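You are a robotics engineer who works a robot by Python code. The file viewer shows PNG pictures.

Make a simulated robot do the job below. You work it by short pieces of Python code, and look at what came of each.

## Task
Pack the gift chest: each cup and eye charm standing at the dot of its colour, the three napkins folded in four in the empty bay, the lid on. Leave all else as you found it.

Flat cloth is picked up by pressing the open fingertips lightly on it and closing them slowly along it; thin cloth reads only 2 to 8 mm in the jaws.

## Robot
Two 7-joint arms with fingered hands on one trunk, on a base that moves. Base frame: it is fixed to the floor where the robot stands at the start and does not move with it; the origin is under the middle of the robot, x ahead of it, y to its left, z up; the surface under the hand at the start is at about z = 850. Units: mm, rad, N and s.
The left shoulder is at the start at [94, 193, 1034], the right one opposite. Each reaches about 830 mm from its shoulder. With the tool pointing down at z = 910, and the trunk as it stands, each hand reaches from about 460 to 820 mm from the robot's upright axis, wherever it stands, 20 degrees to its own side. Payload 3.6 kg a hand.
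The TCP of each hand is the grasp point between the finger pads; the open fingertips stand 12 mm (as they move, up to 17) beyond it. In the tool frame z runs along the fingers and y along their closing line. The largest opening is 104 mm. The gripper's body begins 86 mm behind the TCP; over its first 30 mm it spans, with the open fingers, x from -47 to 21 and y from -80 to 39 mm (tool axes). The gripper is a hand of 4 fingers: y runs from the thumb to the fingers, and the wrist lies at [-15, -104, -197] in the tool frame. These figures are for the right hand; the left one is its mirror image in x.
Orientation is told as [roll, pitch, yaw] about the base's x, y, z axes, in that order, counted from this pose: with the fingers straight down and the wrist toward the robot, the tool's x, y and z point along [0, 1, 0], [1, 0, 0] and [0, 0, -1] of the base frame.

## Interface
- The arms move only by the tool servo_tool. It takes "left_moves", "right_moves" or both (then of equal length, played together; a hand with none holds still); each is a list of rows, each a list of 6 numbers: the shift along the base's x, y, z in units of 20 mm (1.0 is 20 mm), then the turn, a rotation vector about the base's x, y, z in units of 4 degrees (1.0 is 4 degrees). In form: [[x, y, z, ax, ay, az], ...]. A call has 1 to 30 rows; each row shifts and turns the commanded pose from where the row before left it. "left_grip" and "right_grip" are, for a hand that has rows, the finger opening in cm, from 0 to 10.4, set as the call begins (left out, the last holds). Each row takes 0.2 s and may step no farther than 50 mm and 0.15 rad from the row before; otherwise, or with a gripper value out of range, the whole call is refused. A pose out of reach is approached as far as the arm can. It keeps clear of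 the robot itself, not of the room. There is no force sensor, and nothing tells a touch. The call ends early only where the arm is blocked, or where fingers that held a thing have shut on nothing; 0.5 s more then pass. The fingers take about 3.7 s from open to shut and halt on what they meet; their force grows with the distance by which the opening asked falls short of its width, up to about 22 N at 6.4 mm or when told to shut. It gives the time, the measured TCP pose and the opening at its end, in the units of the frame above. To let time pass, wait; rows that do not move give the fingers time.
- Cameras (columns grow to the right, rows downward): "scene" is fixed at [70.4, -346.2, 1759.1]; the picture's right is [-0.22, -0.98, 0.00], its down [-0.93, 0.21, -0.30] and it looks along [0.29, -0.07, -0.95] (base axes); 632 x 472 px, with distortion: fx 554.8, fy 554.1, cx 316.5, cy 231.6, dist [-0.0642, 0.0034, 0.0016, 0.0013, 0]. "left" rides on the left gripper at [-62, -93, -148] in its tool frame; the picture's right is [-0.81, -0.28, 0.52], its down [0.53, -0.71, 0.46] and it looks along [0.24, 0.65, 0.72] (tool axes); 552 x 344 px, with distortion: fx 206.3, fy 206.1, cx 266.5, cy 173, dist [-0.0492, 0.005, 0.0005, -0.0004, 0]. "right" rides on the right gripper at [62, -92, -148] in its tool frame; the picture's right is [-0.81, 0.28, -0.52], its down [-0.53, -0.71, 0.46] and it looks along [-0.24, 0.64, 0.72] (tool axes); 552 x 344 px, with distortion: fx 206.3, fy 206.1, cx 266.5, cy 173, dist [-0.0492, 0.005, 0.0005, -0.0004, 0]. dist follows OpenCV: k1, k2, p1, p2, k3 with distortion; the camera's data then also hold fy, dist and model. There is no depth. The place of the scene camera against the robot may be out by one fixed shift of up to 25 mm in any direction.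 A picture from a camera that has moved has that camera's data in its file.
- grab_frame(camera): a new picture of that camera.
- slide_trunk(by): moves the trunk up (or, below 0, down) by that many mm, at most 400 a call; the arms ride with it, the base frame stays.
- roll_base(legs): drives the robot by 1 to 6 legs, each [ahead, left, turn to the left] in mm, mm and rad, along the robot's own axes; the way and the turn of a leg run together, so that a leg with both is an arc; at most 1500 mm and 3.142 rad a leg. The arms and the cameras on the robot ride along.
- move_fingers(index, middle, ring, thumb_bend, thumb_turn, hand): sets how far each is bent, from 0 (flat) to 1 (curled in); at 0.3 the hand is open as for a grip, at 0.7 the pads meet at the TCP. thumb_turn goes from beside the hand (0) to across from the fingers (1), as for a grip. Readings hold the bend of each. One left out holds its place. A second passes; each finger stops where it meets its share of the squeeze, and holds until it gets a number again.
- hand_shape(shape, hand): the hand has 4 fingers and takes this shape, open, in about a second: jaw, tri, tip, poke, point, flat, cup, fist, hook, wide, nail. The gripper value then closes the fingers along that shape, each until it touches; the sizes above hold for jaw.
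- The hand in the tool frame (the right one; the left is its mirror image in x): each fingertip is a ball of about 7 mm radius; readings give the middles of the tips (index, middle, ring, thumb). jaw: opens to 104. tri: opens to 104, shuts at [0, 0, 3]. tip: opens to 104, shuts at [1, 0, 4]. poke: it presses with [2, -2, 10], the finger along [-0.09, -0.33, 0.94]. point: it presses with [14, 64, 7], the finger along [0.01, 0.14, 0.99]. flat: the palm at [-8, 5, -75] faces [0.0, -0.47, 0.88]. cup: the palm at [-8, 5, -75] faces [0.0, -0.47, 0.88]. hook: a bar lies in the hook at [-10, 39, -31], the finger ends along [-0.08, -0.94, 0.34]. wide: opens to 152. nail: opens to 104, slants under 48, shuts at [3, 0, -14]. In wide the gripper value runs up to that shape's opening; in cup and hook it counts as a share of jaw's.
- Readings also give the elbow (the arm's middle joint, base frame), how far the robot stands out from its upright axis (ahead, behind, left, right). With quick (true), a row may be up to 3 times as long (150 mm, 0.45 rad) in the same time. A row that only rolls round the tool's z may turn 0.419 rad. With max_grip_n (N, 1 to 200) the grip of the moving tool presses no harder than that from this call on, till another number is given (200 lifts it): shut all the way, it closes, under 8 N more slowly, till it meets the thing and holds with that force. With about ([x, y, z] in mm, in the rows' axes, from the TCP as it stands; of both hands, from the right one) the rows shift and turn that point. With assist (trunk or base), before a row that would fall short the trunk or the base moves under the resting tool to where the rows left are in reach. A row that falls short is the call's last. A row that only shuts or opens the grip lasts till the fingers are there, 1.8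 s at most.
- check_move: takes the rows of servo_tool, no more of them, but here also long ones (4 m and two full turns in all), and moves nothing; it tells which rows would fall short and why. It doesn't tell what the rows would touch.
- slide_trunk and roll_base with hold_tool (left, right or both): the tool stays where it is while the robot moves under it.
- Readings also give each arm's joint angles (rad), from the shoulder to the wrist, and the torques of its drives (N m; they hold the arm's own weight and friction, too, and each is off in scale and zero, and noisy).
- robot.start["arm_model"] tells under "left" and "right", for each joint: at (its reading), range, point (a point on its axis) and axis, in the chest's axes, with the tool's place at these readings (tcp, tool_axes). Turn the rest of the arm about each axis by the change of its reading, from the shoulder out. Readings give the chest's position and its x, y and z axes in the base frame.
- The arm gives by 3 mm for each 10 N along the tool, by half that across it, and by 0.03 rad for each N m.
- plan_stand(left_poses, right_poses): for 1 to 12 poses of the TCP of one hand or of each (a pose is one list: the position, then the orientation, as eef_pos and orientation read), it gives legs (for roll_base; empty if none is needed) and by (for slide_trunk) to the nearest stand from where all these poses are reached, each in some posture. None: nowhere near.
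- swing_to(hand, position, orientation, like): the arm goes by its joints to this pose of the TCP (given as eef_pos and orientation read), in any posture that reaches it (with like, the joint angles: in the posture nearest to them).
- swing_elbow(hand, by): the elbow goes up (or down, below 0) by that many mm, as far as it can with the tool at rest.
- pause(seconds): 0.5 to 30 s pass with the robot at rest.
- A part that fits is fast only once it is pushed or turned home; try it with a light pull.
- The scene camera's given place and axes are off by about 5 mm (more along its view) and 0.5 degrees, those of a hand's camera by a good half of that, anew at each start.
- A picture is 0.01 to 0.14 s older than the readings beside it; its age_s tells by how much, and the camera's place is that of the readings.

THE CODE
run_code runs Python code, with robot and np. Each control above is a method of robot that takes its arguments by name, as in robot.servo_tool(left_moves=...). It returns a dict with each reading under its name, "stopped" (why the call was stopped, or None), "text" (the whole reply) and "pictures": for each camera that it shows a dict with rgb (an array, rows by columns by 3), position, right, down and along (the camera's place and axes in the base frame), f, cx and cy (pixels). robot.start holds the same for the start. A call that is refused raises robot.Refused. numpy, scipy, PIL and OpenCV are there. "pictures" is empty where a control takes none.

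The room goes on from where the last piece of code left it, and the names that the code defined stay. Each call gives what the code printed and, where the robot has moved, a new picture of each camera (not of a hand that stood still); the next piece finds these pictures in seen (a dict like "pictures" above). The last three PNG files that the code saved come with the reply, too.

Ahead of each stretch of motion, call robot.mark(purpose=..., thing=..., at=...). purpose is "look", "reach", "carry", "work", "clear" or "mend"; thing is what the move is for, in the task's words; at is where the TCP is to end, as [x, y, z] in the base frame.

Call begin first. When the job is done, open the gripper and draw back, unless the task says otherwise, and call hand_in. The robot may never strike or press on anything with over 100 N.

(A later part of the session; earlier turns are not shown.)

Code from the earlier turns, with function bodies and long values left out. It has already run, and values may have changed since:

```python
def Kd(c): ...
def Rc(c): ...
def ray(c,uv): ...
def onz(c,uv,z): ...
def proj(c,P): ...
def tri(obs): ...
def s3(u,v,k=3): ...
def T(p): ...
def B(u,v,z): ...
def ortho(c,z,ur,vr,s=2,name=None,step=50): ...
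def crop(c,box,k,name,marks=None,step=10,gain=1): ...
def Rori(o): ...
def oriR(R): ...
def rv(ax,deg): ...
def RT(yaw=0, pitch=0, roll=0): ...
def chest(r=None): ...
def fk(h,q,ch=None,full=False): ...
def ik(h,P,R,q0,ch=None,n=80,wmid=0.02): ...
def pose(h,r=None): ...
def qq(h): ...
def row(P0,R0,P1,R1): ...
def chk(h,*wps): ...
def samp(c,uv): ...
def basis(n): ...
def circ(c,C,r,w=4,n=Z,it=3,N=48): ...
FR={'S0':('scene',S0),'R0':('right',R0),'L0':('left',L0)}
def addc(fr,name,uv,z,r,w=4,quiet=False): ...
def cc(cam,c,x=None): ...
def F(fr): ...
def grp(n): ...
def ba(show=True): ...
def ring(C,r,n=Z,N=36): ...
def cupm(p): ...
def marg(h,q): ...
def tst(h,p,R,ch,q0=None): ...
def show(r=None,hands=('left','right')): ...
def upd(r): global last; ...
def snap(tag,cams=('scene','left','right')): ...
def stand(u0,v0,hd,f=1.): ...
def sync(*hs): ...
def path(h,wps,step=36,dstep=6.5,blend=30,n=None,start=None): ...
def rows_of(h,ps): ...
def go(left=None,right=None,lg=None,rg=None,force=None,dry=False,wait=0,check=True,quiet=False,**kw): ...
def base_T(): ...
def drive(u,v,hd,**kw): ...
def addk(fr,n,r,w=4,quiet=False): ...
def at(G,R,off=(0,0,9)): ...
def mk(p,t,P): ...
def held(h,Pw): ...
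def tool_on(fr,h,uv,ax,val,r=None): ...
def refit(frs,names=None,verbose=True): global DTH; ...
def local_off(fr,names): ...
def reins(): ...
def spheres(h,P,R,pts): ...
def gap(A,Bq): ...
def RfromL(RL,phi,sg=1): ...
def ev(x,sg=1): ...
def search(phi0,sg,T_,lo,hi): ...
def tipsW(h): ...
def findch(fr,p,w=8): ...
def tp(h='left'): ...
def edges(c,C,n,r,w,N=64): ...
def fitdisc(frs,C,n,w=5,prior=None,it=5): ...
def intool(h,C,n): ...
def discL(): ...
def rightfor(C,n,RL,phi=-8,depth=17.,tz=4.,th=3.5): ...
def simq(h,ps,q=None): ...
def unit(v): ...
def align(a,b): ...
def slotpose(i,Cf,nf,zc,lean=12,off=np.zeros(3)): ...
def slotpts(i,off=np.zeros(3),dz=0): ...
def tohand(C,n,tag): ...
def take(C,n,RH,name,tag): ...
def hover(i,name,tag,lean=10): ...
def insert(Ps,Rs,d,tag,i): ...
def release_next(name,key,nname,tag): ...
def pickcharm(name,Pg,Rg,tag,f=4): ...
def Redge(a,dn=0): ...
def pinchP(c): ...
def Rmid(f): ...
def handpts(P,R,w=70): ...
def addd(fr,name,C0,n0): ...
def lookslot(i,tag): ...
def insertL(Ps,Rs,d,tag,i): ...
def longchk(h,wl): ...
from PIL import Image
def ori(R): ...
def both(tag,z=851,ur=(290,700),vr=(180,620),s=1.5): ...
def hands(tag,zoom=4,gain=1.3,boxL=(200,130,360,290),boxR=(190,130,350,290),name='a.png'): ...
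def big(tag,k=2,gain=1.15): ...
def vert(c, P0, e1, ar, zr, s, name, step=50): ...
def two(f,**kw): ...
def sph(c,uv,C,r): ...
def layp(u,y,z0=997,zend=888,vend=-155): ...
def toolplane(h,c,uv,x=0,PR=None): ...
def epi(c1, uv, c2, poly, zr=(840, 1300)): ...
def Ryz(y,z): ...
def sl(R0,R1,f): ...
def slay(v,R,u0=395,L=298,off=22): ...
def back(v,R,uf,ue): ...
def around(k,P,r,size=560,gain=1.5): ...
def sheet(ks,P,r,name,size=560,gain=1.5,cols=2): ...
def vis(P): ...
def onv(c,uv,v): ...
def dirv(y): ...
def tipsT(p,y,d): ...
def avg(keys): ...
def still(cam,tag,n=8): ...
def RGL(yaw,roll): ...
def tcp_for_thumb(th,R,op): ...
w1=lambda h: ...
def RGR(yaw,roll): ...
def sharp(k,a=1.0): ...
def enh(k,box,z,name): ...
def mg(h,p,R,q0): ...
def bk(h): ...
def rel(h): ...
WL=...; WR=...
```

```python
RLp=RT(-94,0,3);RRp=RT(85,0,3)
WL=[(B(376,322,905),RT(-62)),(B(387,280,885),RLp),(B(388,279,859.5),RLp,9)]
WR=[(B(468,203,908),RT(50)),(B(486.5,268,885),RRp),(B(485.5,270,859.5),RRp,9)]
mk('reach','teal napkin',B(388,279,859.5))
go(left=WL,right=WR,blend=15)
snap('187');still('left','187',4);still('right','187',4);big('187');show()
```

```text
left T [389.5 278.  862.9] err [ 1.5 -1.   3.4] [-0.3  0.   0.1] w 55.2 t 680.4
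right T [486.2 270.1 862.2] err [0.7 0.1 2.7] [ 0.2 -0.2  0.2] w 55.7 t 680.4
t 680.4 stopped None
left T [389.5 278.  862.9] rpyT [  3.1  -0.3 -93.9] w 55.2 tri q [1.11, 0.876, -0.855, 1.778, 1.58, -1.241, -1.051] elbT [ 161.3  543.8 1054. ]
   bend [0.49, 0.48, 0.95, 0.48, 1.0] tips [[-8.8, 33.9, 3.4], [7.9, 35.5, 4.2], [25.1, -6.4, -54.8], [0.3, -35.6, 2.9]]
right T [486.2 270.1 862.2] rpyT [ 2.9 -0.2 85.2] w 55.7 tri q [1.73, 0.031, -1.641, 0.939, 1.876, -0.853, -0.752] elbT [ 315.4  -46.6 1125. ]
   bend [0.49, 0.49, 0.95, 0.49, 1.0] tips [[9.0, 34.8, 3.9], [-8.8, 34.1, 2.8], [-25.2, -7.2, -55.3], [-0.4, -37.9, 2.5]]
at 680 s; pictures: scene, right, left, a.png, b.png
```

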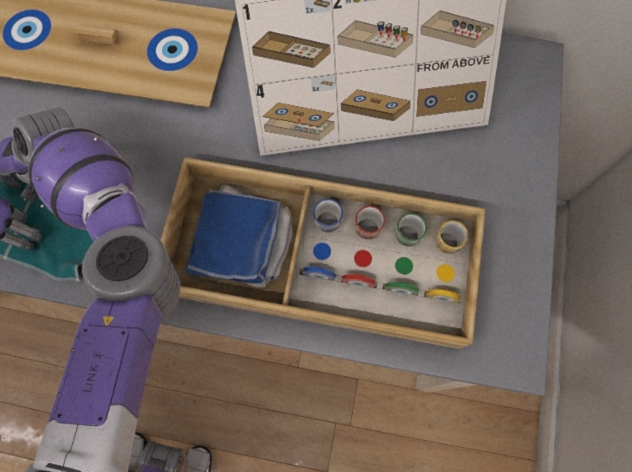

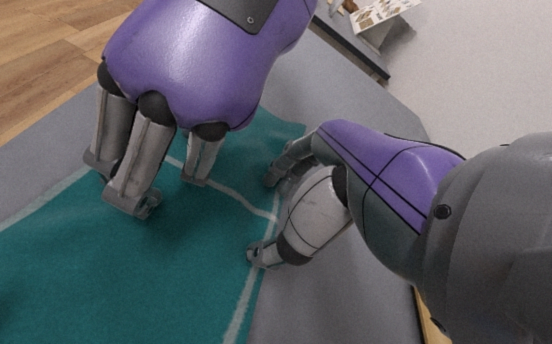

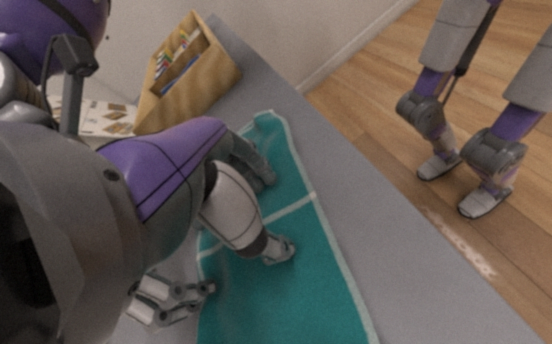

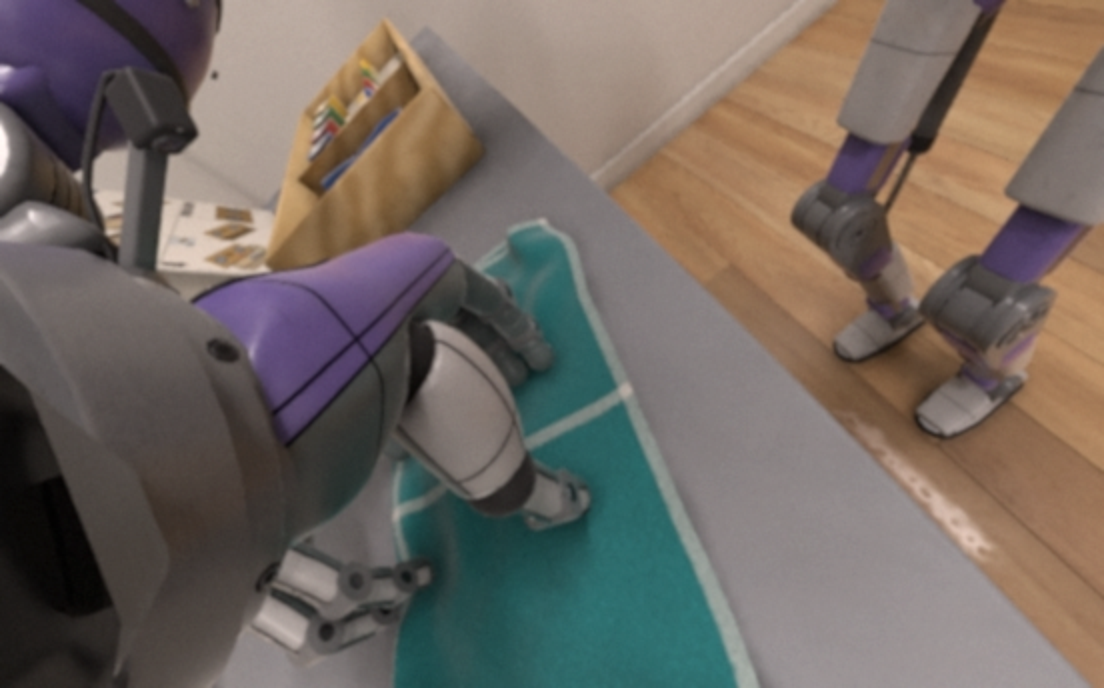

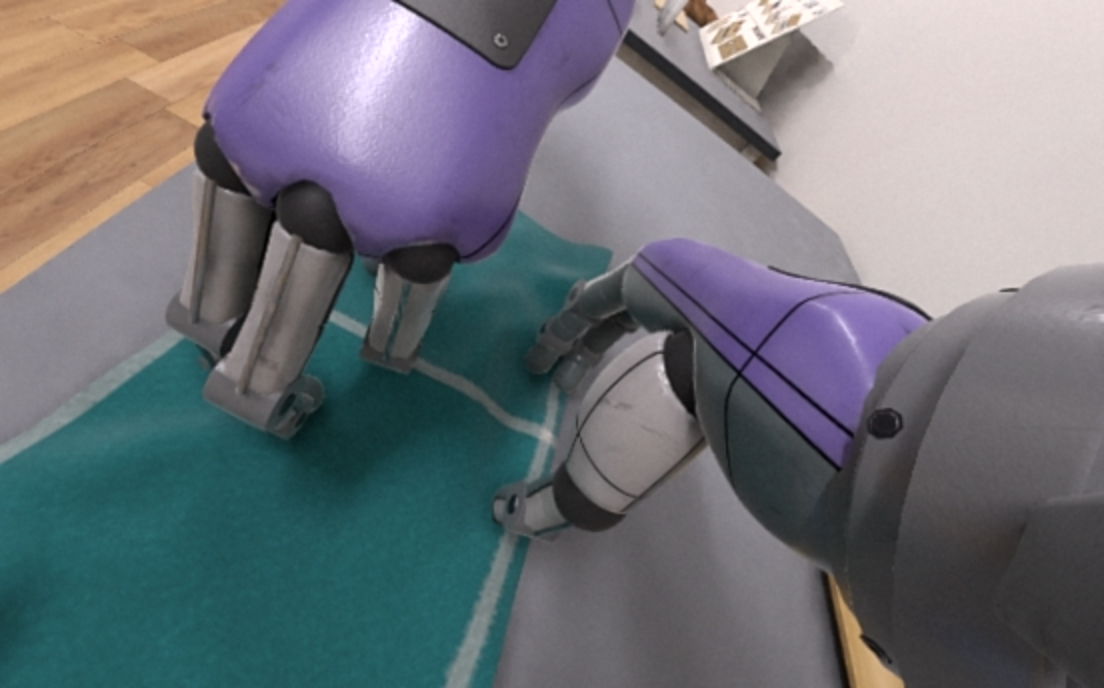

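```python
mk('work','teal napkin',B(388,279,859.5))
go(left=[],right=[],lg=0,rg=0,force=18,wait=10)
show()
snap('188');big('188')
```

```text
left T [389.7 278.4 863.2] err [ 1.7 -0.6  3.7] [-0.1 -0.3  0. ] w 0.0 t 685.3
right T [485.7 270.1 862.4] err [0.2 0.1 2.9] [ 0.1 -0.1  0.1] w 0.0 t 685.3
t 685.3 stopped None
left T [389.7 278.4 863.2] rpyT [  3.3   0.  -94. ] w 0.0 tri q [1.112, 0.878, -0.855, 1.784, 1.574, -1.241, -1.049] elbT [ 161.3  543.8 1054. ]
   bend [0.71, 0.71, 1.0, 0.7, 1.0] tips [[-6.5, 3.0, 4.4], [8.1, 2.0, 4.9], [25.7, -4.1, -66.2], [0.3, -11.7, 4.3]]
right T [485.7 270.1 862.4] rpyT [ 3.  -0.1 85.1] w 0.0 tri q [1.731, 0.031, -1.642, 0.941, 1.874, -0.855, -0.745] elbT [ 315.4  -46.6 1125. ]
   bend [0.7, 0.71, 1.0, 0.69, 1.0] tips [[9.5, 2.8, 4.2], [-9.7, 3.1, 3.9], [-24.9, -4.3, -66.1], [-0.1, -10.5, 3.0]]
at 685 s; pictures: scene, right, left, a.png, b.png
```

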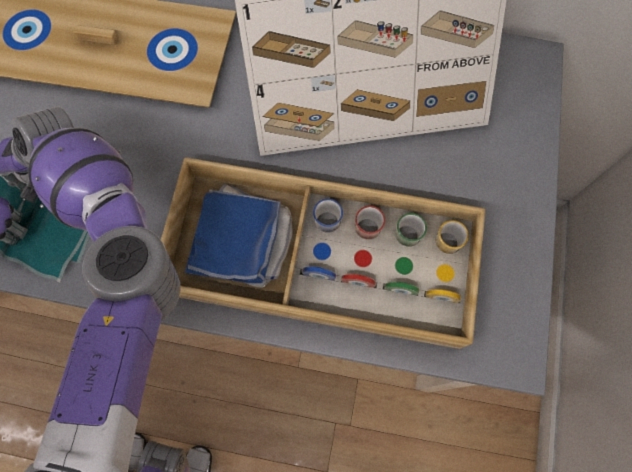

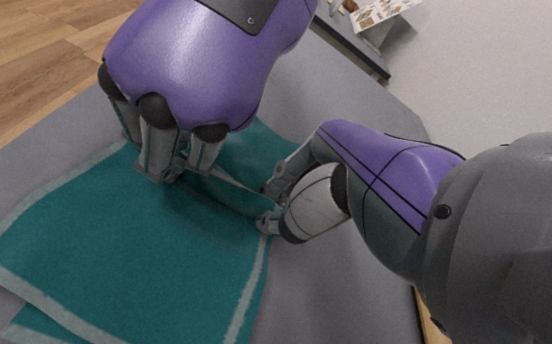

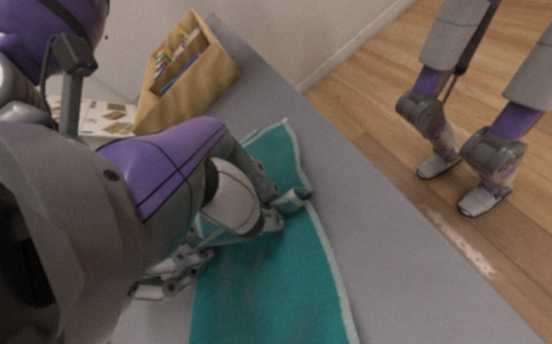

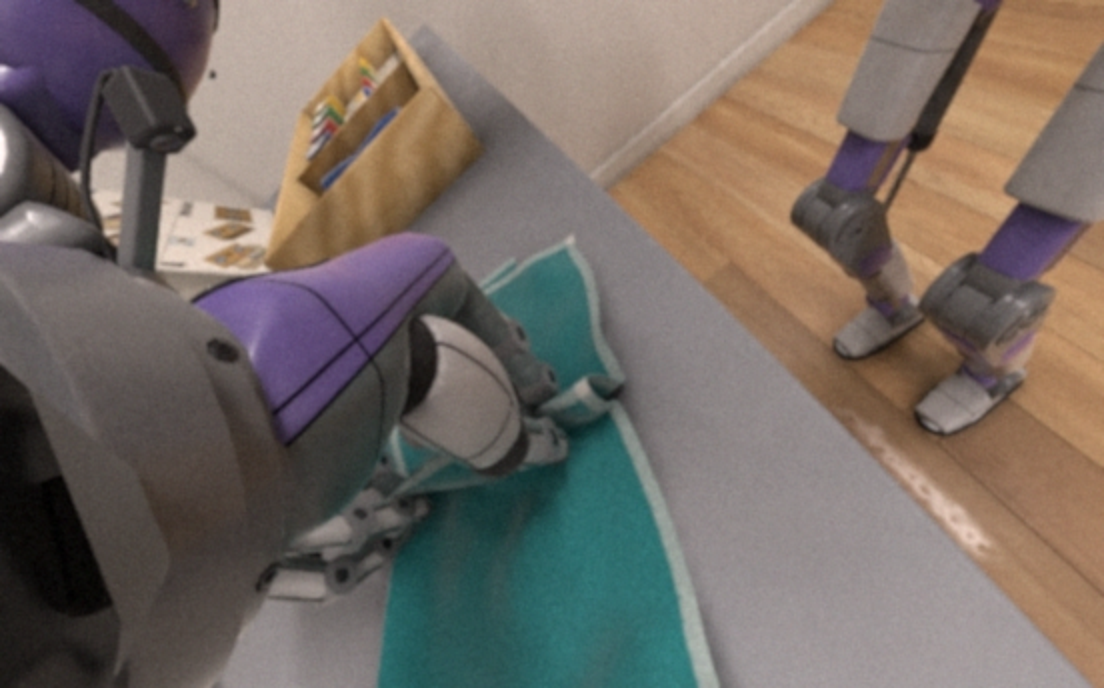

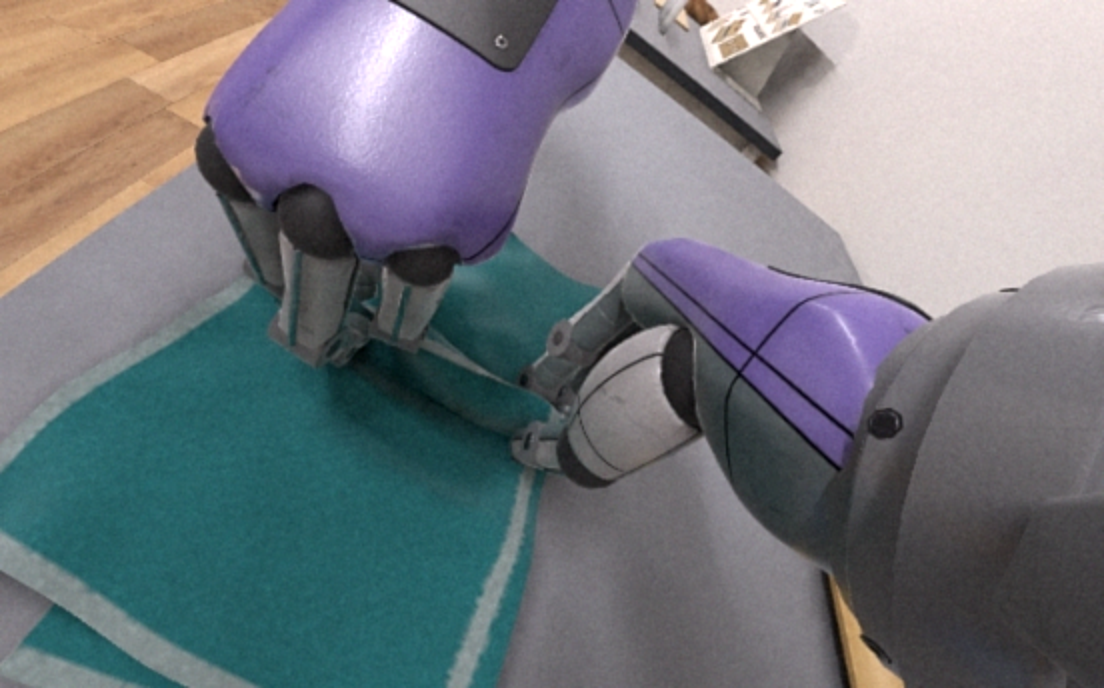

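```python
print('bottom corner L',T(onz(F('L188'),(257.5,130),853)),' top',T(onz(F('L188'),(286.5,118),854)))
print('bottom R',T(onz(F('R188'),(0,333),853)))
ortho(F('R188'),855,(310,560),(100,350),3,'a.png');ortho(F('L188'),855,(310,560),(120,450),3,'b.png')
```

```text
bottom corner L [367.9 161.1 853. ]  top [329.9 182.1 854. ]
bottom R [369.9 154.3 853. ]
at 685 s; pictures: a.png, b.png
```

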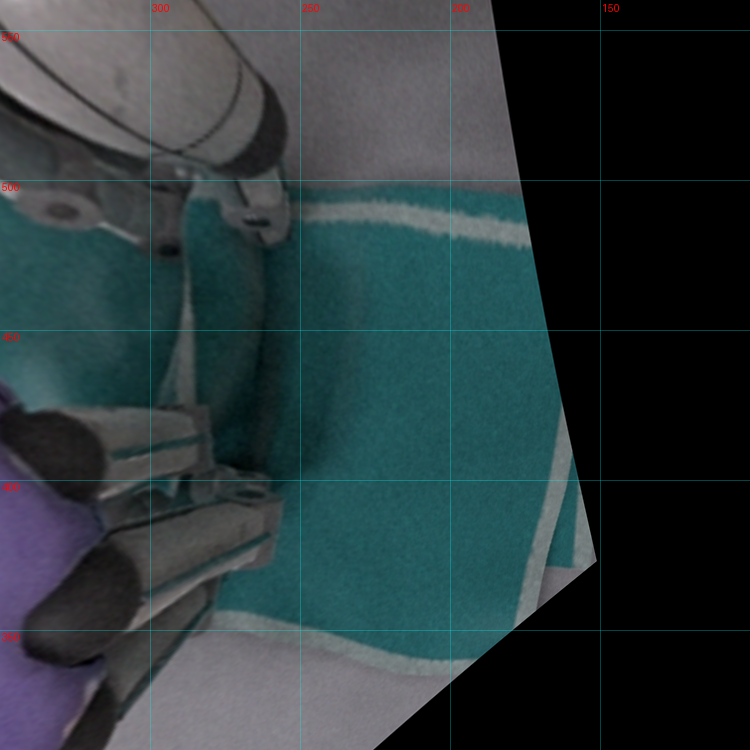

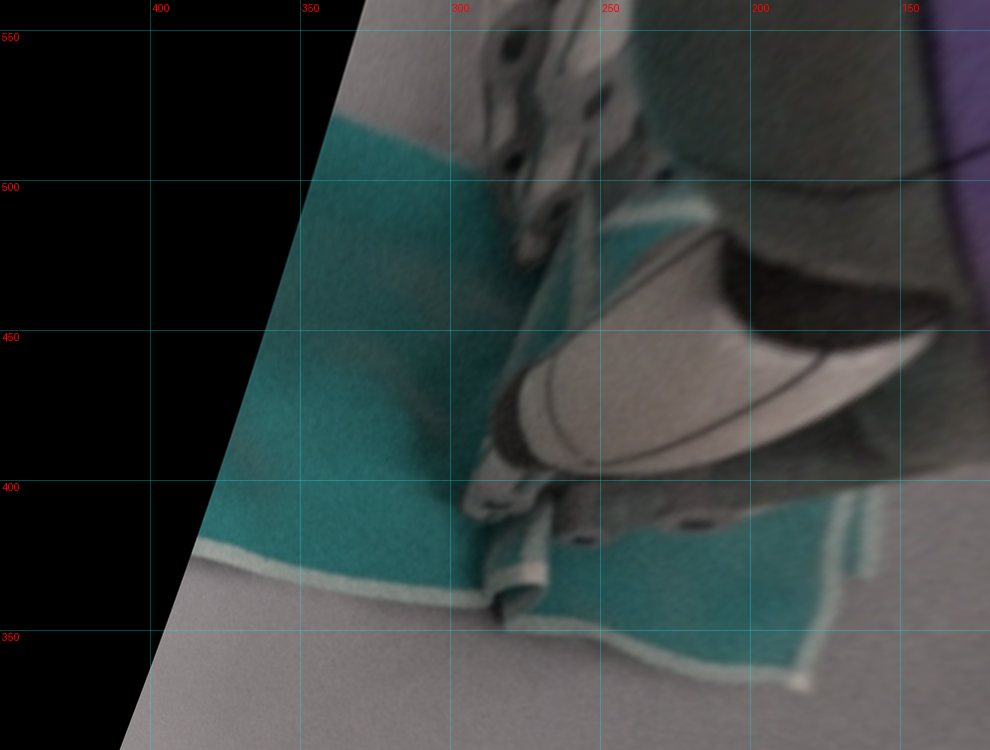

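```python
mk('carry','teal napkin',B(388,279,915))
go(left=[(B(388,279,915),RLp,14)],right=[(B(485.5,270,915),RRp,14)])
show();snap('189');big('189')
```

```text
left T [389.9 278.7 915.7] err [ 1.9 -0.3  0.7] [0.  0.  0.1] w 0.0 t 687.0
right T [485.9 269.6 915.1] err [ 0.4 -0.4  0.1] [-0.  -0.   0.2] w 0.0 t 687.0
t 687.0 stopped None
left T [389.9 278.7 915.7] rpyT [  3.    0.  -93.9] w 0.0 tri q [1.19, 0.902, -0.812, 1.855, 1.625, -1.328, -0.953] elbT [ 169.7  549.6 1072. ]
   bend [0.71, 0.71, 1.0, 0.7, 1.0] tips [[-6.5, 3.0, 4.4], [8.1, 2.0, 4.9], [25.7, -4.1, -66.2], [0.3, -11.7, 4.3]]
right T [485.9 269.6 915.1] rpyT [ 3.   0.  85.2] w 0.0 tri q [1.819, 0.073, -1.607, 1.047, 1.859, -0.915, -0.644] elbT [ 322.3  -59.9 1153. ]
   bend [0.7, 0.71, 1.0, 0.69, 1.0] tips [[9.5, 2.8, 4.2], [-9.7, 3.1, 3.9], [-24.9, -4.3, -66.1], [-0.1, -10.5, 3.0]]
at 687 s; pictures: scene, right, left, a.png, b.png
```

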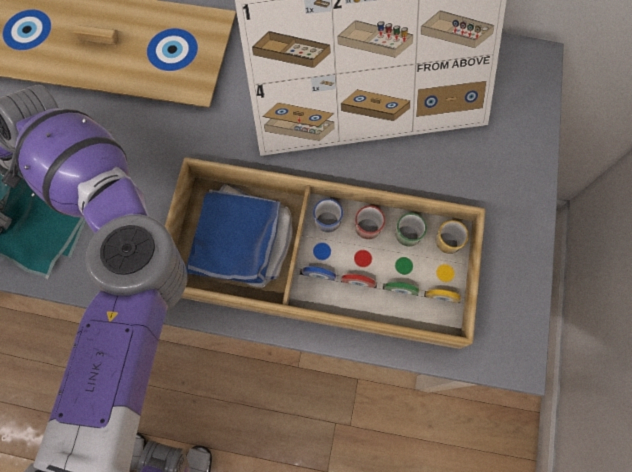

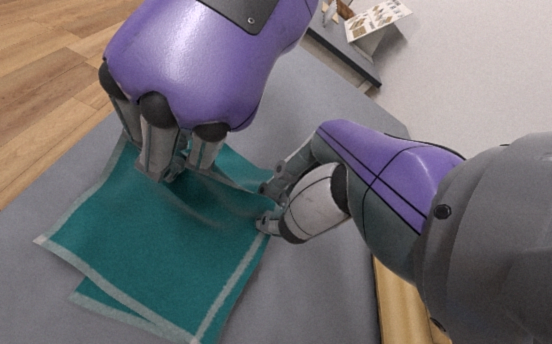

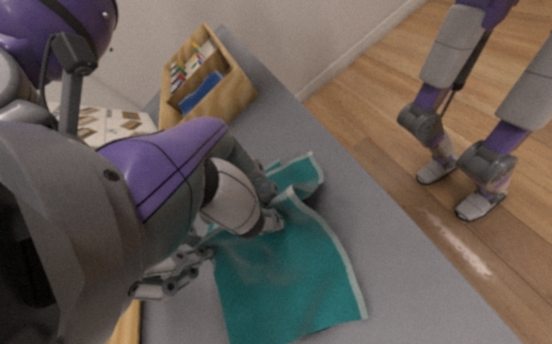

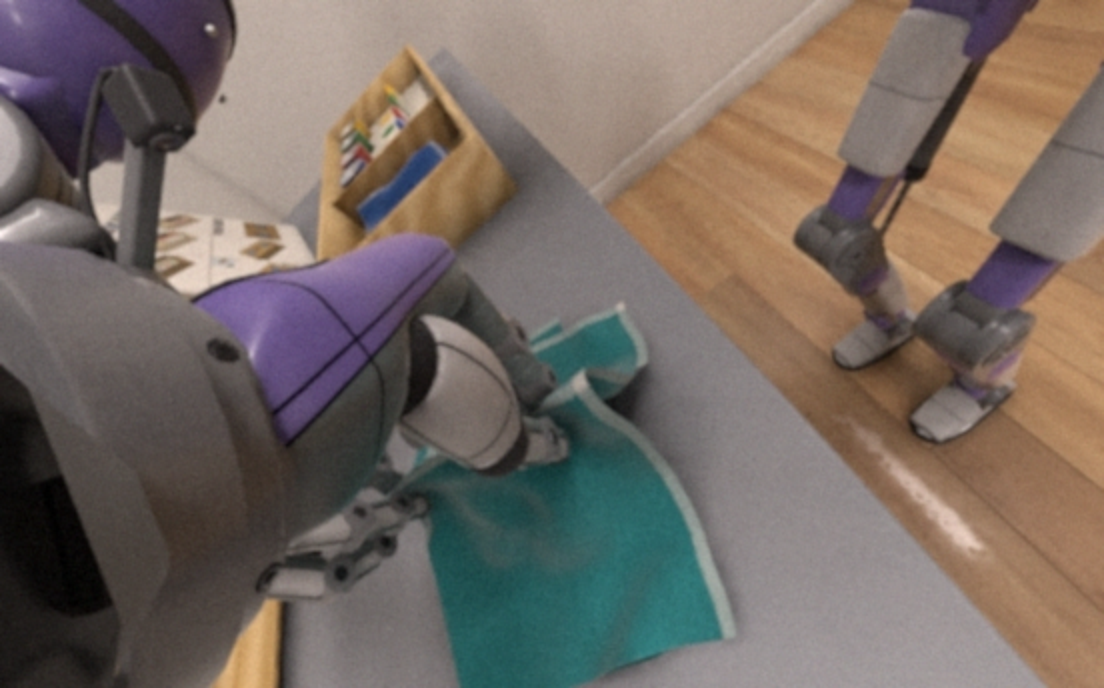

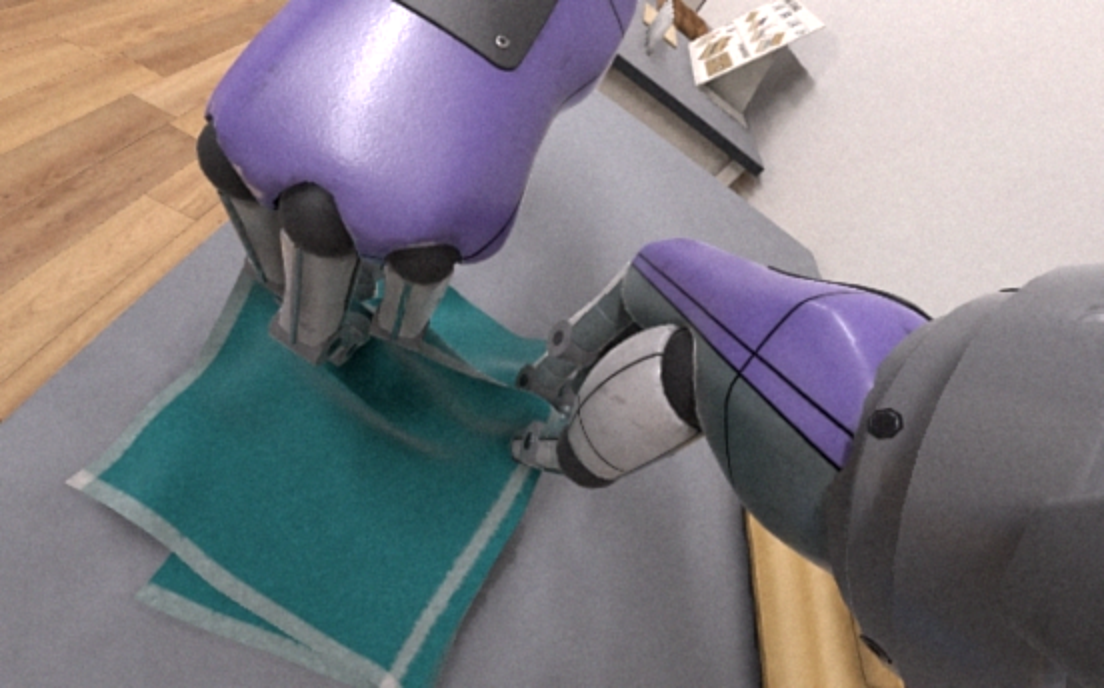

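```python
print('bottom R',T(onz(F('R189'),(68,298),853)),'top',T(onz(F('R189'),(33,241),853)),'left top',T(onz(F('L189'),(367,319),853)))
def Rn(h,y): return RT(y,0,3)
def carry(h):
    if h=='left': return [(B(392,276,985),RT(-93,0,3),20),(B(406,200,1012),RT(-90,0,3),24),(B(412,110,1008),RT(-88,0,3),24)]
    return [(B(489.7,269,985),RT(86,0,3),20),(B(504,200,1012),RT(88,0,3),24),(B(510,110,1008),RT(88,0,3),24)]
two(carry,dry=True,blend=15)
```

```text
bottom R [375.6 171.5 853. ] top [332.5 197.6 853. ] left top [376.8 377.7 853. ]
12 rows: every row is in reach
left fingertips at the last pose, as now bent (base frame): [[416.0, -63.0, 1005.0], [430.0, -68.0, 1004.0], [446.0, -67.0, 1076.0], [429.0, -52.0, 1005.0]]
right fingertips at the last pose, as now bent (base frame): [[504.0, -95.0, 1004.0], [522.0, -104.0, 1003.0], [536.0, -118.0, 1072.0], [508.0, -111.0, 1005.0]]
at 687 s; pictures: scene
```

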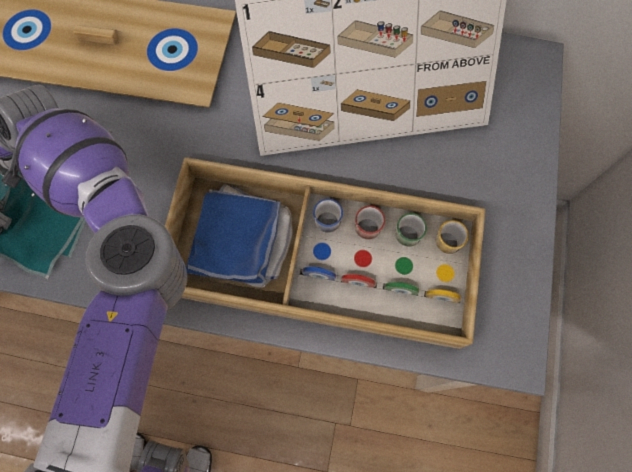

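```python
mk('carry','teal napkin',B(412,110,1008))
two(carry,blend=15)
show();snap('190');big('190')
```

```text
left T [ 413.7  109.7 1008.8] err [ 1.7 -0.3  0.8] [ 0.2 -0.1  0. ] w 0.0 t 689.8
right T [ 510.   109.  1007.2] err [ 0.  -1.  -0.8] [ 0.2  0.1 -0.1] w 0.0 t 689.8
t 689.8 stopped None
left T [ 413.7  109.7 1008.8] rpyT [  3.    0.2 -88. ] w 0.0 tri q [1.518, 0.469, -0.951, 1.812, 1.421, -1.408, -0.405] elbT [ 274.2  439.  1091. ]
   bend [0.71, 0.71, 1.0, 0.7, 1.0] tips [[-6.5, 3.0, 4.4], [8.1, 2.0, 4.9], [25.7, -4.1, -66.2], [0.3, -11.7, 4.3]]
right T [ 510.   109.  1007.2] rpyT [ 3.2 -0.2 87.9] w 0.0 tri q [1.946, 0.463, -1.503, 1.239, 2.016, -1.173, -0.831] elbT [ 307.2 -178.7 1197. ]
   bend [0.7, 0.71, 1.0, 0.69, 1.0] tips [[9.5, 2.8, 4.2], [-9.7, 3.1, 3.9], [-24.9, -4.3, -66.1], [-0.1, -10.5, 3.0]]
at 690 s; pictures: scene, right, left, a.png, b.png
```

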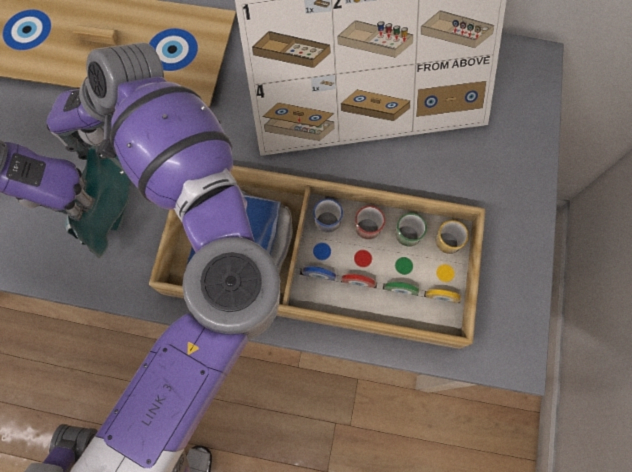

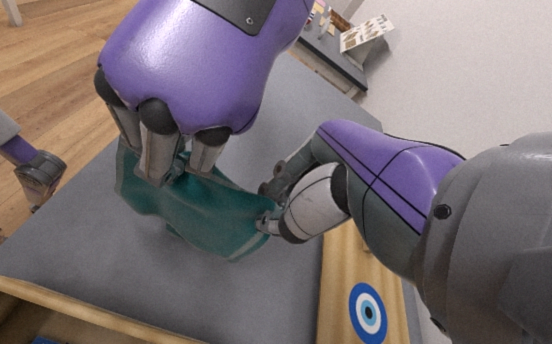

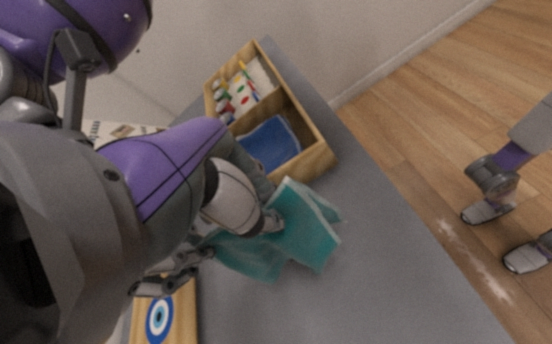

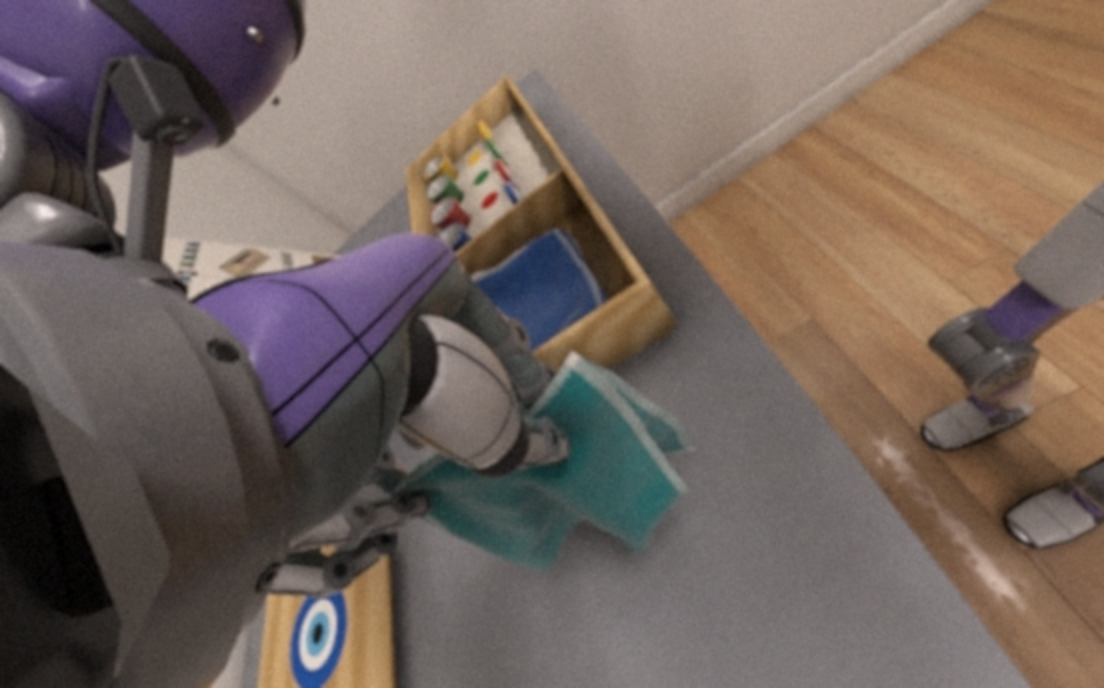

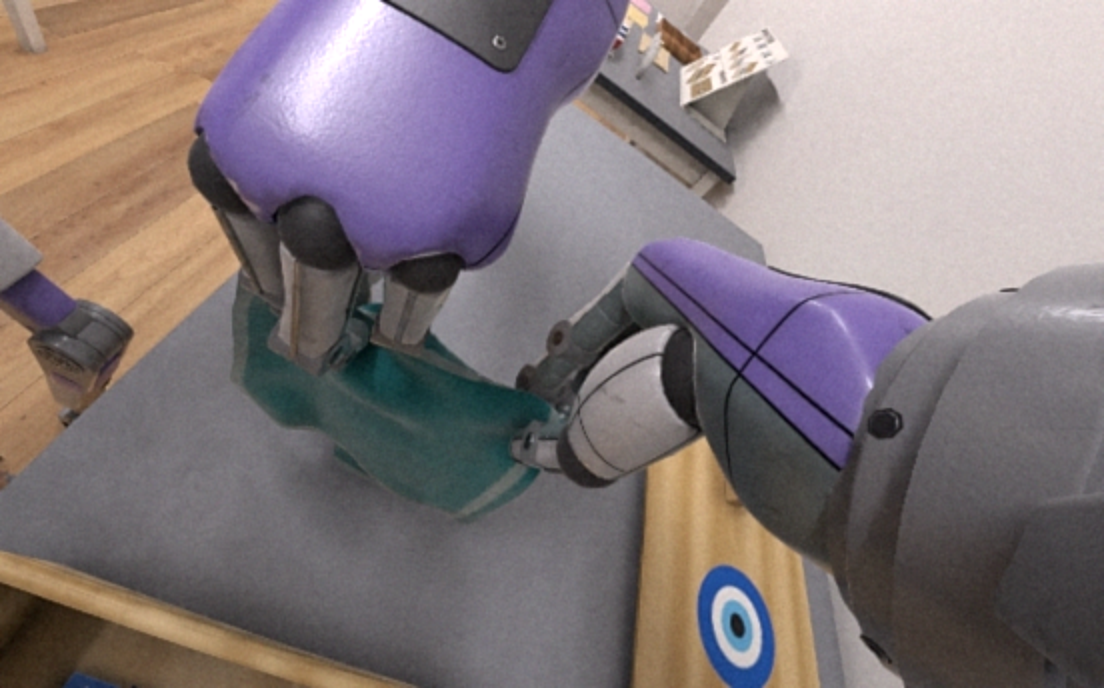

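```python
still('left','190',6);still('right','190',6);still('scene','190',6)
crop(FR['L190'][1],(190,160,370,300),6,'a.png',gain=1.3)
crop(FR['R190'][1],(100,120,300,280),5,'b.png',gain=1.5)
crop(FR['S190'][1],(50,130,160,270),7,'c.png',gain=1.7)
```

```text
at 690 s; pictures: a.png, b.png, c.png
```

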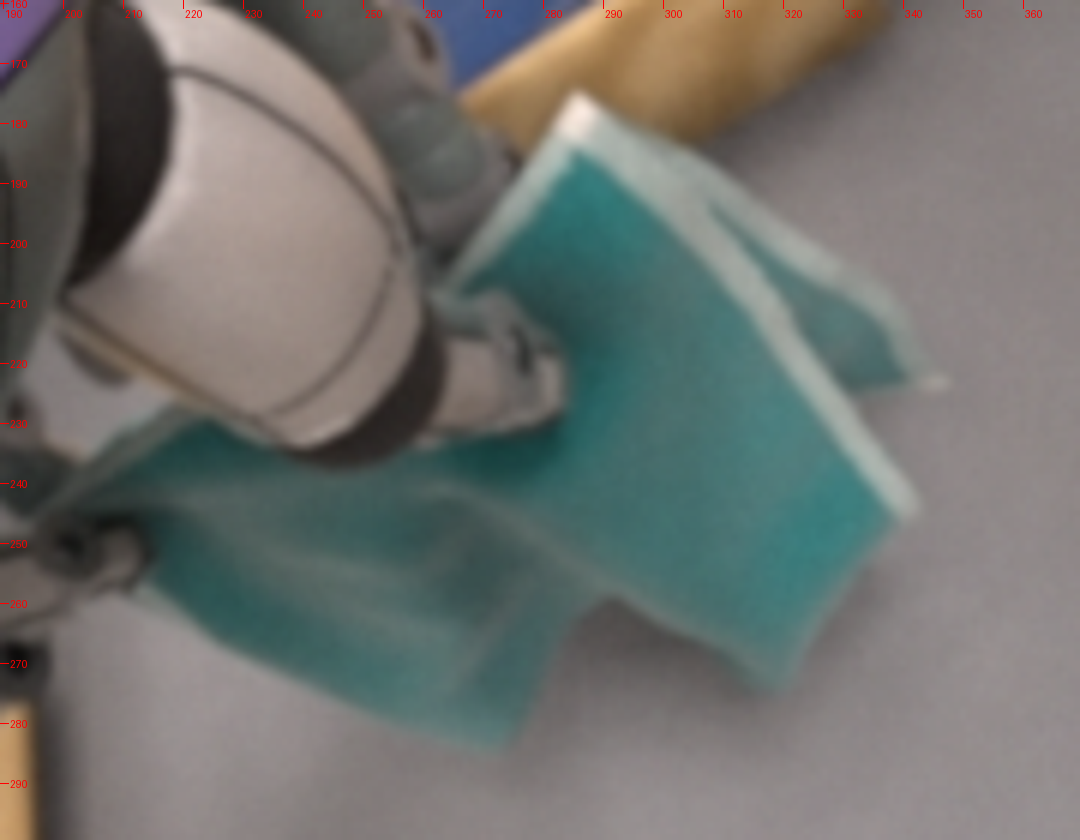

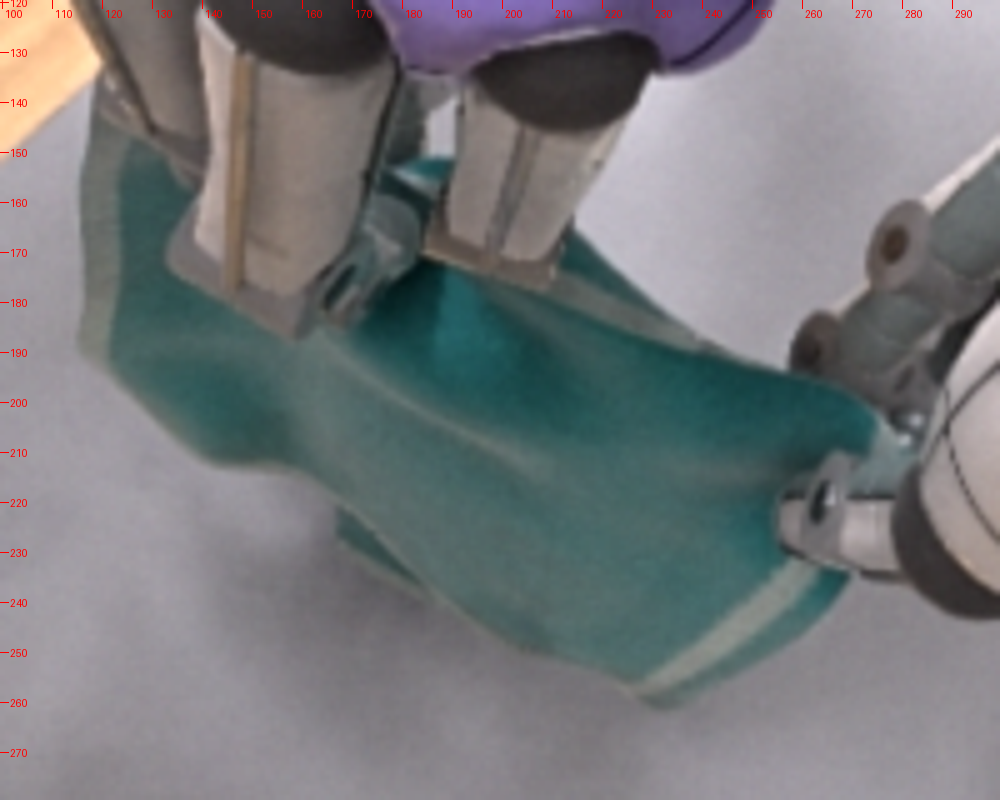

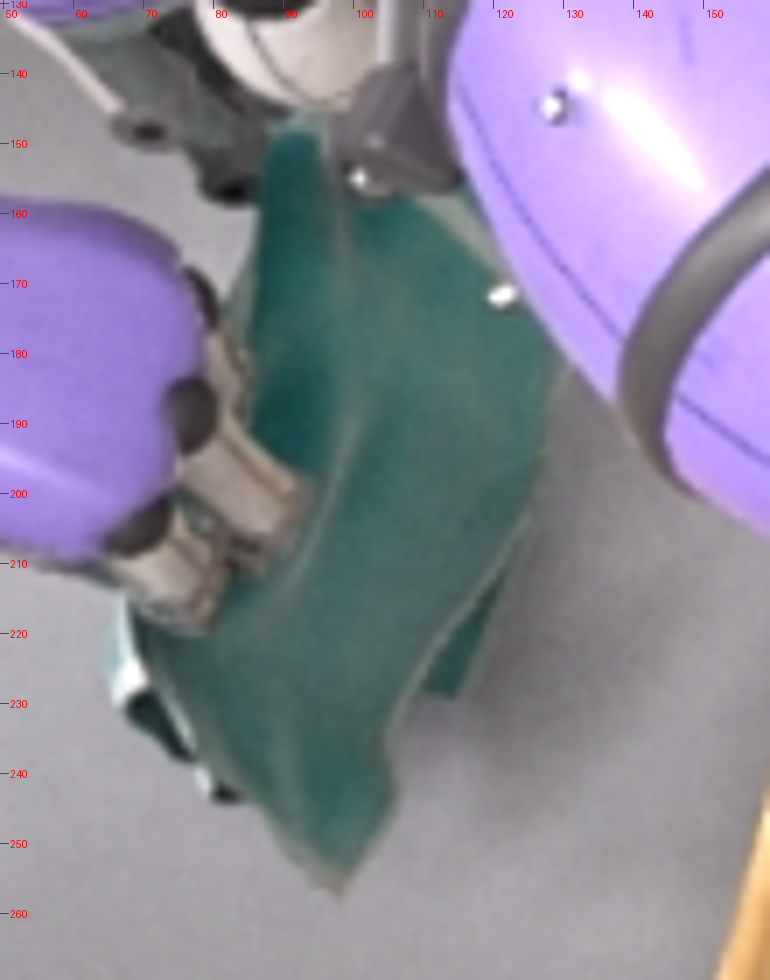

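```python
def t3(nm,*obs):
    r=tri([(F(k),uv) for k,uv in obs]);print(nm,T(r[0]).round(0),r[1])
t3('right top corner',('L190',(347.5,223)),('R190',(115.5,190)),('S190',(97.5,257.5)))
t3('left top corner',('L190',(342.5,245.5)),('S190',(81,244)))
t3('ridge near end',('L190',(286,176)),('S190',(67.5,229)))
t3('bottom right corner',('R190',(167,227)),('S190',(114.5,229.5)))
for z in (865,875,885): print(z,'far right',T(onz(F('R190'),(232,261),z)).round(),'far left',T(onz(F('L190'),(274,284.5),z)).round())
```

```text
right top corner [371. 109. 894.] [3.7, 6.0, 3.3]
left top corner [390. 136. 900.] [0.2, 0.2]
ridge near end [ 382.  101. 1025.] [1.7, 1.0]
bottom right corner [434. 106. 859.] [0.0, 0.0]
865 far right [534.  98. 865.] far left [514. 136. 865.]
875 far right [531.  95. 875.] far left [509. 138. 875.]
885 far right [528.  92. 885.] far left [503. 140. 885.]
at 690 s; pictures: none, as the robot has not moved
```

```python
t3('right top corner RS',('R190',(115.5,190)),('S190',(97.5,257.5)))
t3('right top corner LS',('L190',(347.5,223)),('S190',(97.5,257.5)))
t3('right top corner LR',('L190',(347.5,223)),('R190',(115.5,190)))
for k,(cam,c) in FR.items():
    if cam=='left' and k[1:].isdigit() and int(k[1:])>=120:
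        print(k,T(np.array(c['position'])).round().tolist(),end=' | ')
```

```text
right top corner RS [371. 100. 911.] [2.9, 2.0]
right top corner LS [376. 109. 884.] [0.6, 0.4]
right top corner LR [370. 111. 897.] [3.8, 4.8]
L120 [437.0, 324.0, 1010.0] | L121 [437.0, 322.0, 1049.0] | L122 [447.0, 302.0, 1012.0] | L123 [448.0, 302.0, 1012.0] | L124 [442.0, 308.0, 1050.0] | L125 [294.0, 313.0, 1185.0] | L126 [320.0, 378.0, 1104.0] | L127 [320.0, 378.0, 1104.0] | L128 [374.0, 360.0, 1012.0] | L129 [359.0, 360.0, 1012.0] | L130 [350.0, 364.0, 1010.0] | L131 [351.0, 364.0, 1054.0] | L132 [358.0, 366.0, 1039.0] | L133 [361.0, 360.0, 1011.0] | L134 [361.0, 360.0, 1012.0] | L135 [359.0, 360.0, 1054.0] | L136 [366.0, 359.0, 1014.0] | L137 [366.0, 360.0, 1012.0] | L138 [288.0, 318.0, 1069.0] | L139 [303.0, 400.0, 1010.0] | L140 [293.0, 390.0, 1049.0] | L141 [284.0, 399.0, 1156.0] | L142 [388.0, 192.0, 1241.0] | L143 [388.0, 192.0, 1241.0] | L144 [432.0, 299.0, 1250.0] | L145 [449.0, 272.0, 1212.0] | L146 [469.0, 273.0, 1218.0] | L147 [472.0, 238.0, 1208.0] | L148 [477.0, 238.0, 1178.0] | L149 [466.0, 302.0, 1200.0] | L150 [299.0, 327.0, 1314.0] | L151 [444.0, 328.0, 1123.0] | L152 [297.0, 328.0, 1025.0] | L153 [292.0, 331.0, 1025.0] | L154 [226.0, 338.0, 954.0] | L155 [200.0, 340.0, 980.0] | L156 [302.0, 367.0, 1047.0] | L157 [304.0, 364.0, 1012.0] | L158 [305.0, 365.0, 1050.0] | L159 [340.0, 291.0, 1161.0] | L160 [346.0, -50.0, 1046.0] | L161 [346.0, -62.0, 1046.0] | L162 [346.0, -64.0, 1114.0] | L163 [481.0, 588.0, 1126.0] | L164 [576.0, 593.0, 1006.0] | L165 [553.0, 576.0, 1070.0] | L166 [405.0, 161.0, 1387.0] | L167 [405.0, 161.0, 1387.0] | L168 [405.0, 161.0, 1387.0] | L169 [374.0, 313.0, 1394.0] | L171 [373.0, 313.0, 1394.0] | L172 [359.0, 395.0, 1274.0] | L173 [284.0, 400.0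, 1162.0] | L174 [284.0, 400.0, 1162.0] | L175 [350.0, 217.0, 1265.0] | L176 [350.0, 217.0, 1265.0] | L177 [354.0, 125.0, 1182.0] | L178 [416.0, 98.0, 1164.0] | L179 [416.0, 94.0, 1204.0] | L180 [403.0, 186.0, 1237.0] | L181 [299.0, 318.0, 1320.0] | L182 [299.0, 318.0, 1320.0] | L183 [482.0, 317.0, 1122.0] | L184 [247.0, 348.0, 961.0] | L185 [221.0, 349.0, 980.0] | L186 [242.0, 349.0, 1056.0] | L187 [326.0, 376.0, 1008.0] | L188 [326.0, 375.0, 1009.0] | L189 [327.0, 375.0, 1061.0] | L190 [341.0, 199.0, 1155.0] |
at 690 s; pictures: none, as the robot has not moved
```

```python
def montage(keys,boxes,name,z=3,gain=1.3):
    ims=[]
    for k,b in zip(keys,boxes):
        im=FR[k][1]['rgb'][b[1]:b[3],b[0]:b[2]]
        ims.append(Image.fromarray(np.clip(im*gain,0,255).astype('u1')).resize((im.shape[1]*z,im.shape[0]*z),Image.BICUBIC))
    W=sum(i.width for i in ims);H=max(i.height for i in ims);M=Image.new('RGB',(W,H));x=0
    for i in ims: M.paste(i,(x,0));x+=i.width
    M.save(name)
montage(['L159','L190'],[(180,140,400,320)]*2,'a.png')
montage(['R159','R190'],[(90,110,310,290)]*2,'b.png')
montage(['R158','R189'],[(20,110,300,344)]*2,'c.png',z=2)
```

```text
at 690 s; pictures: a.png, b.png, c.png
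```

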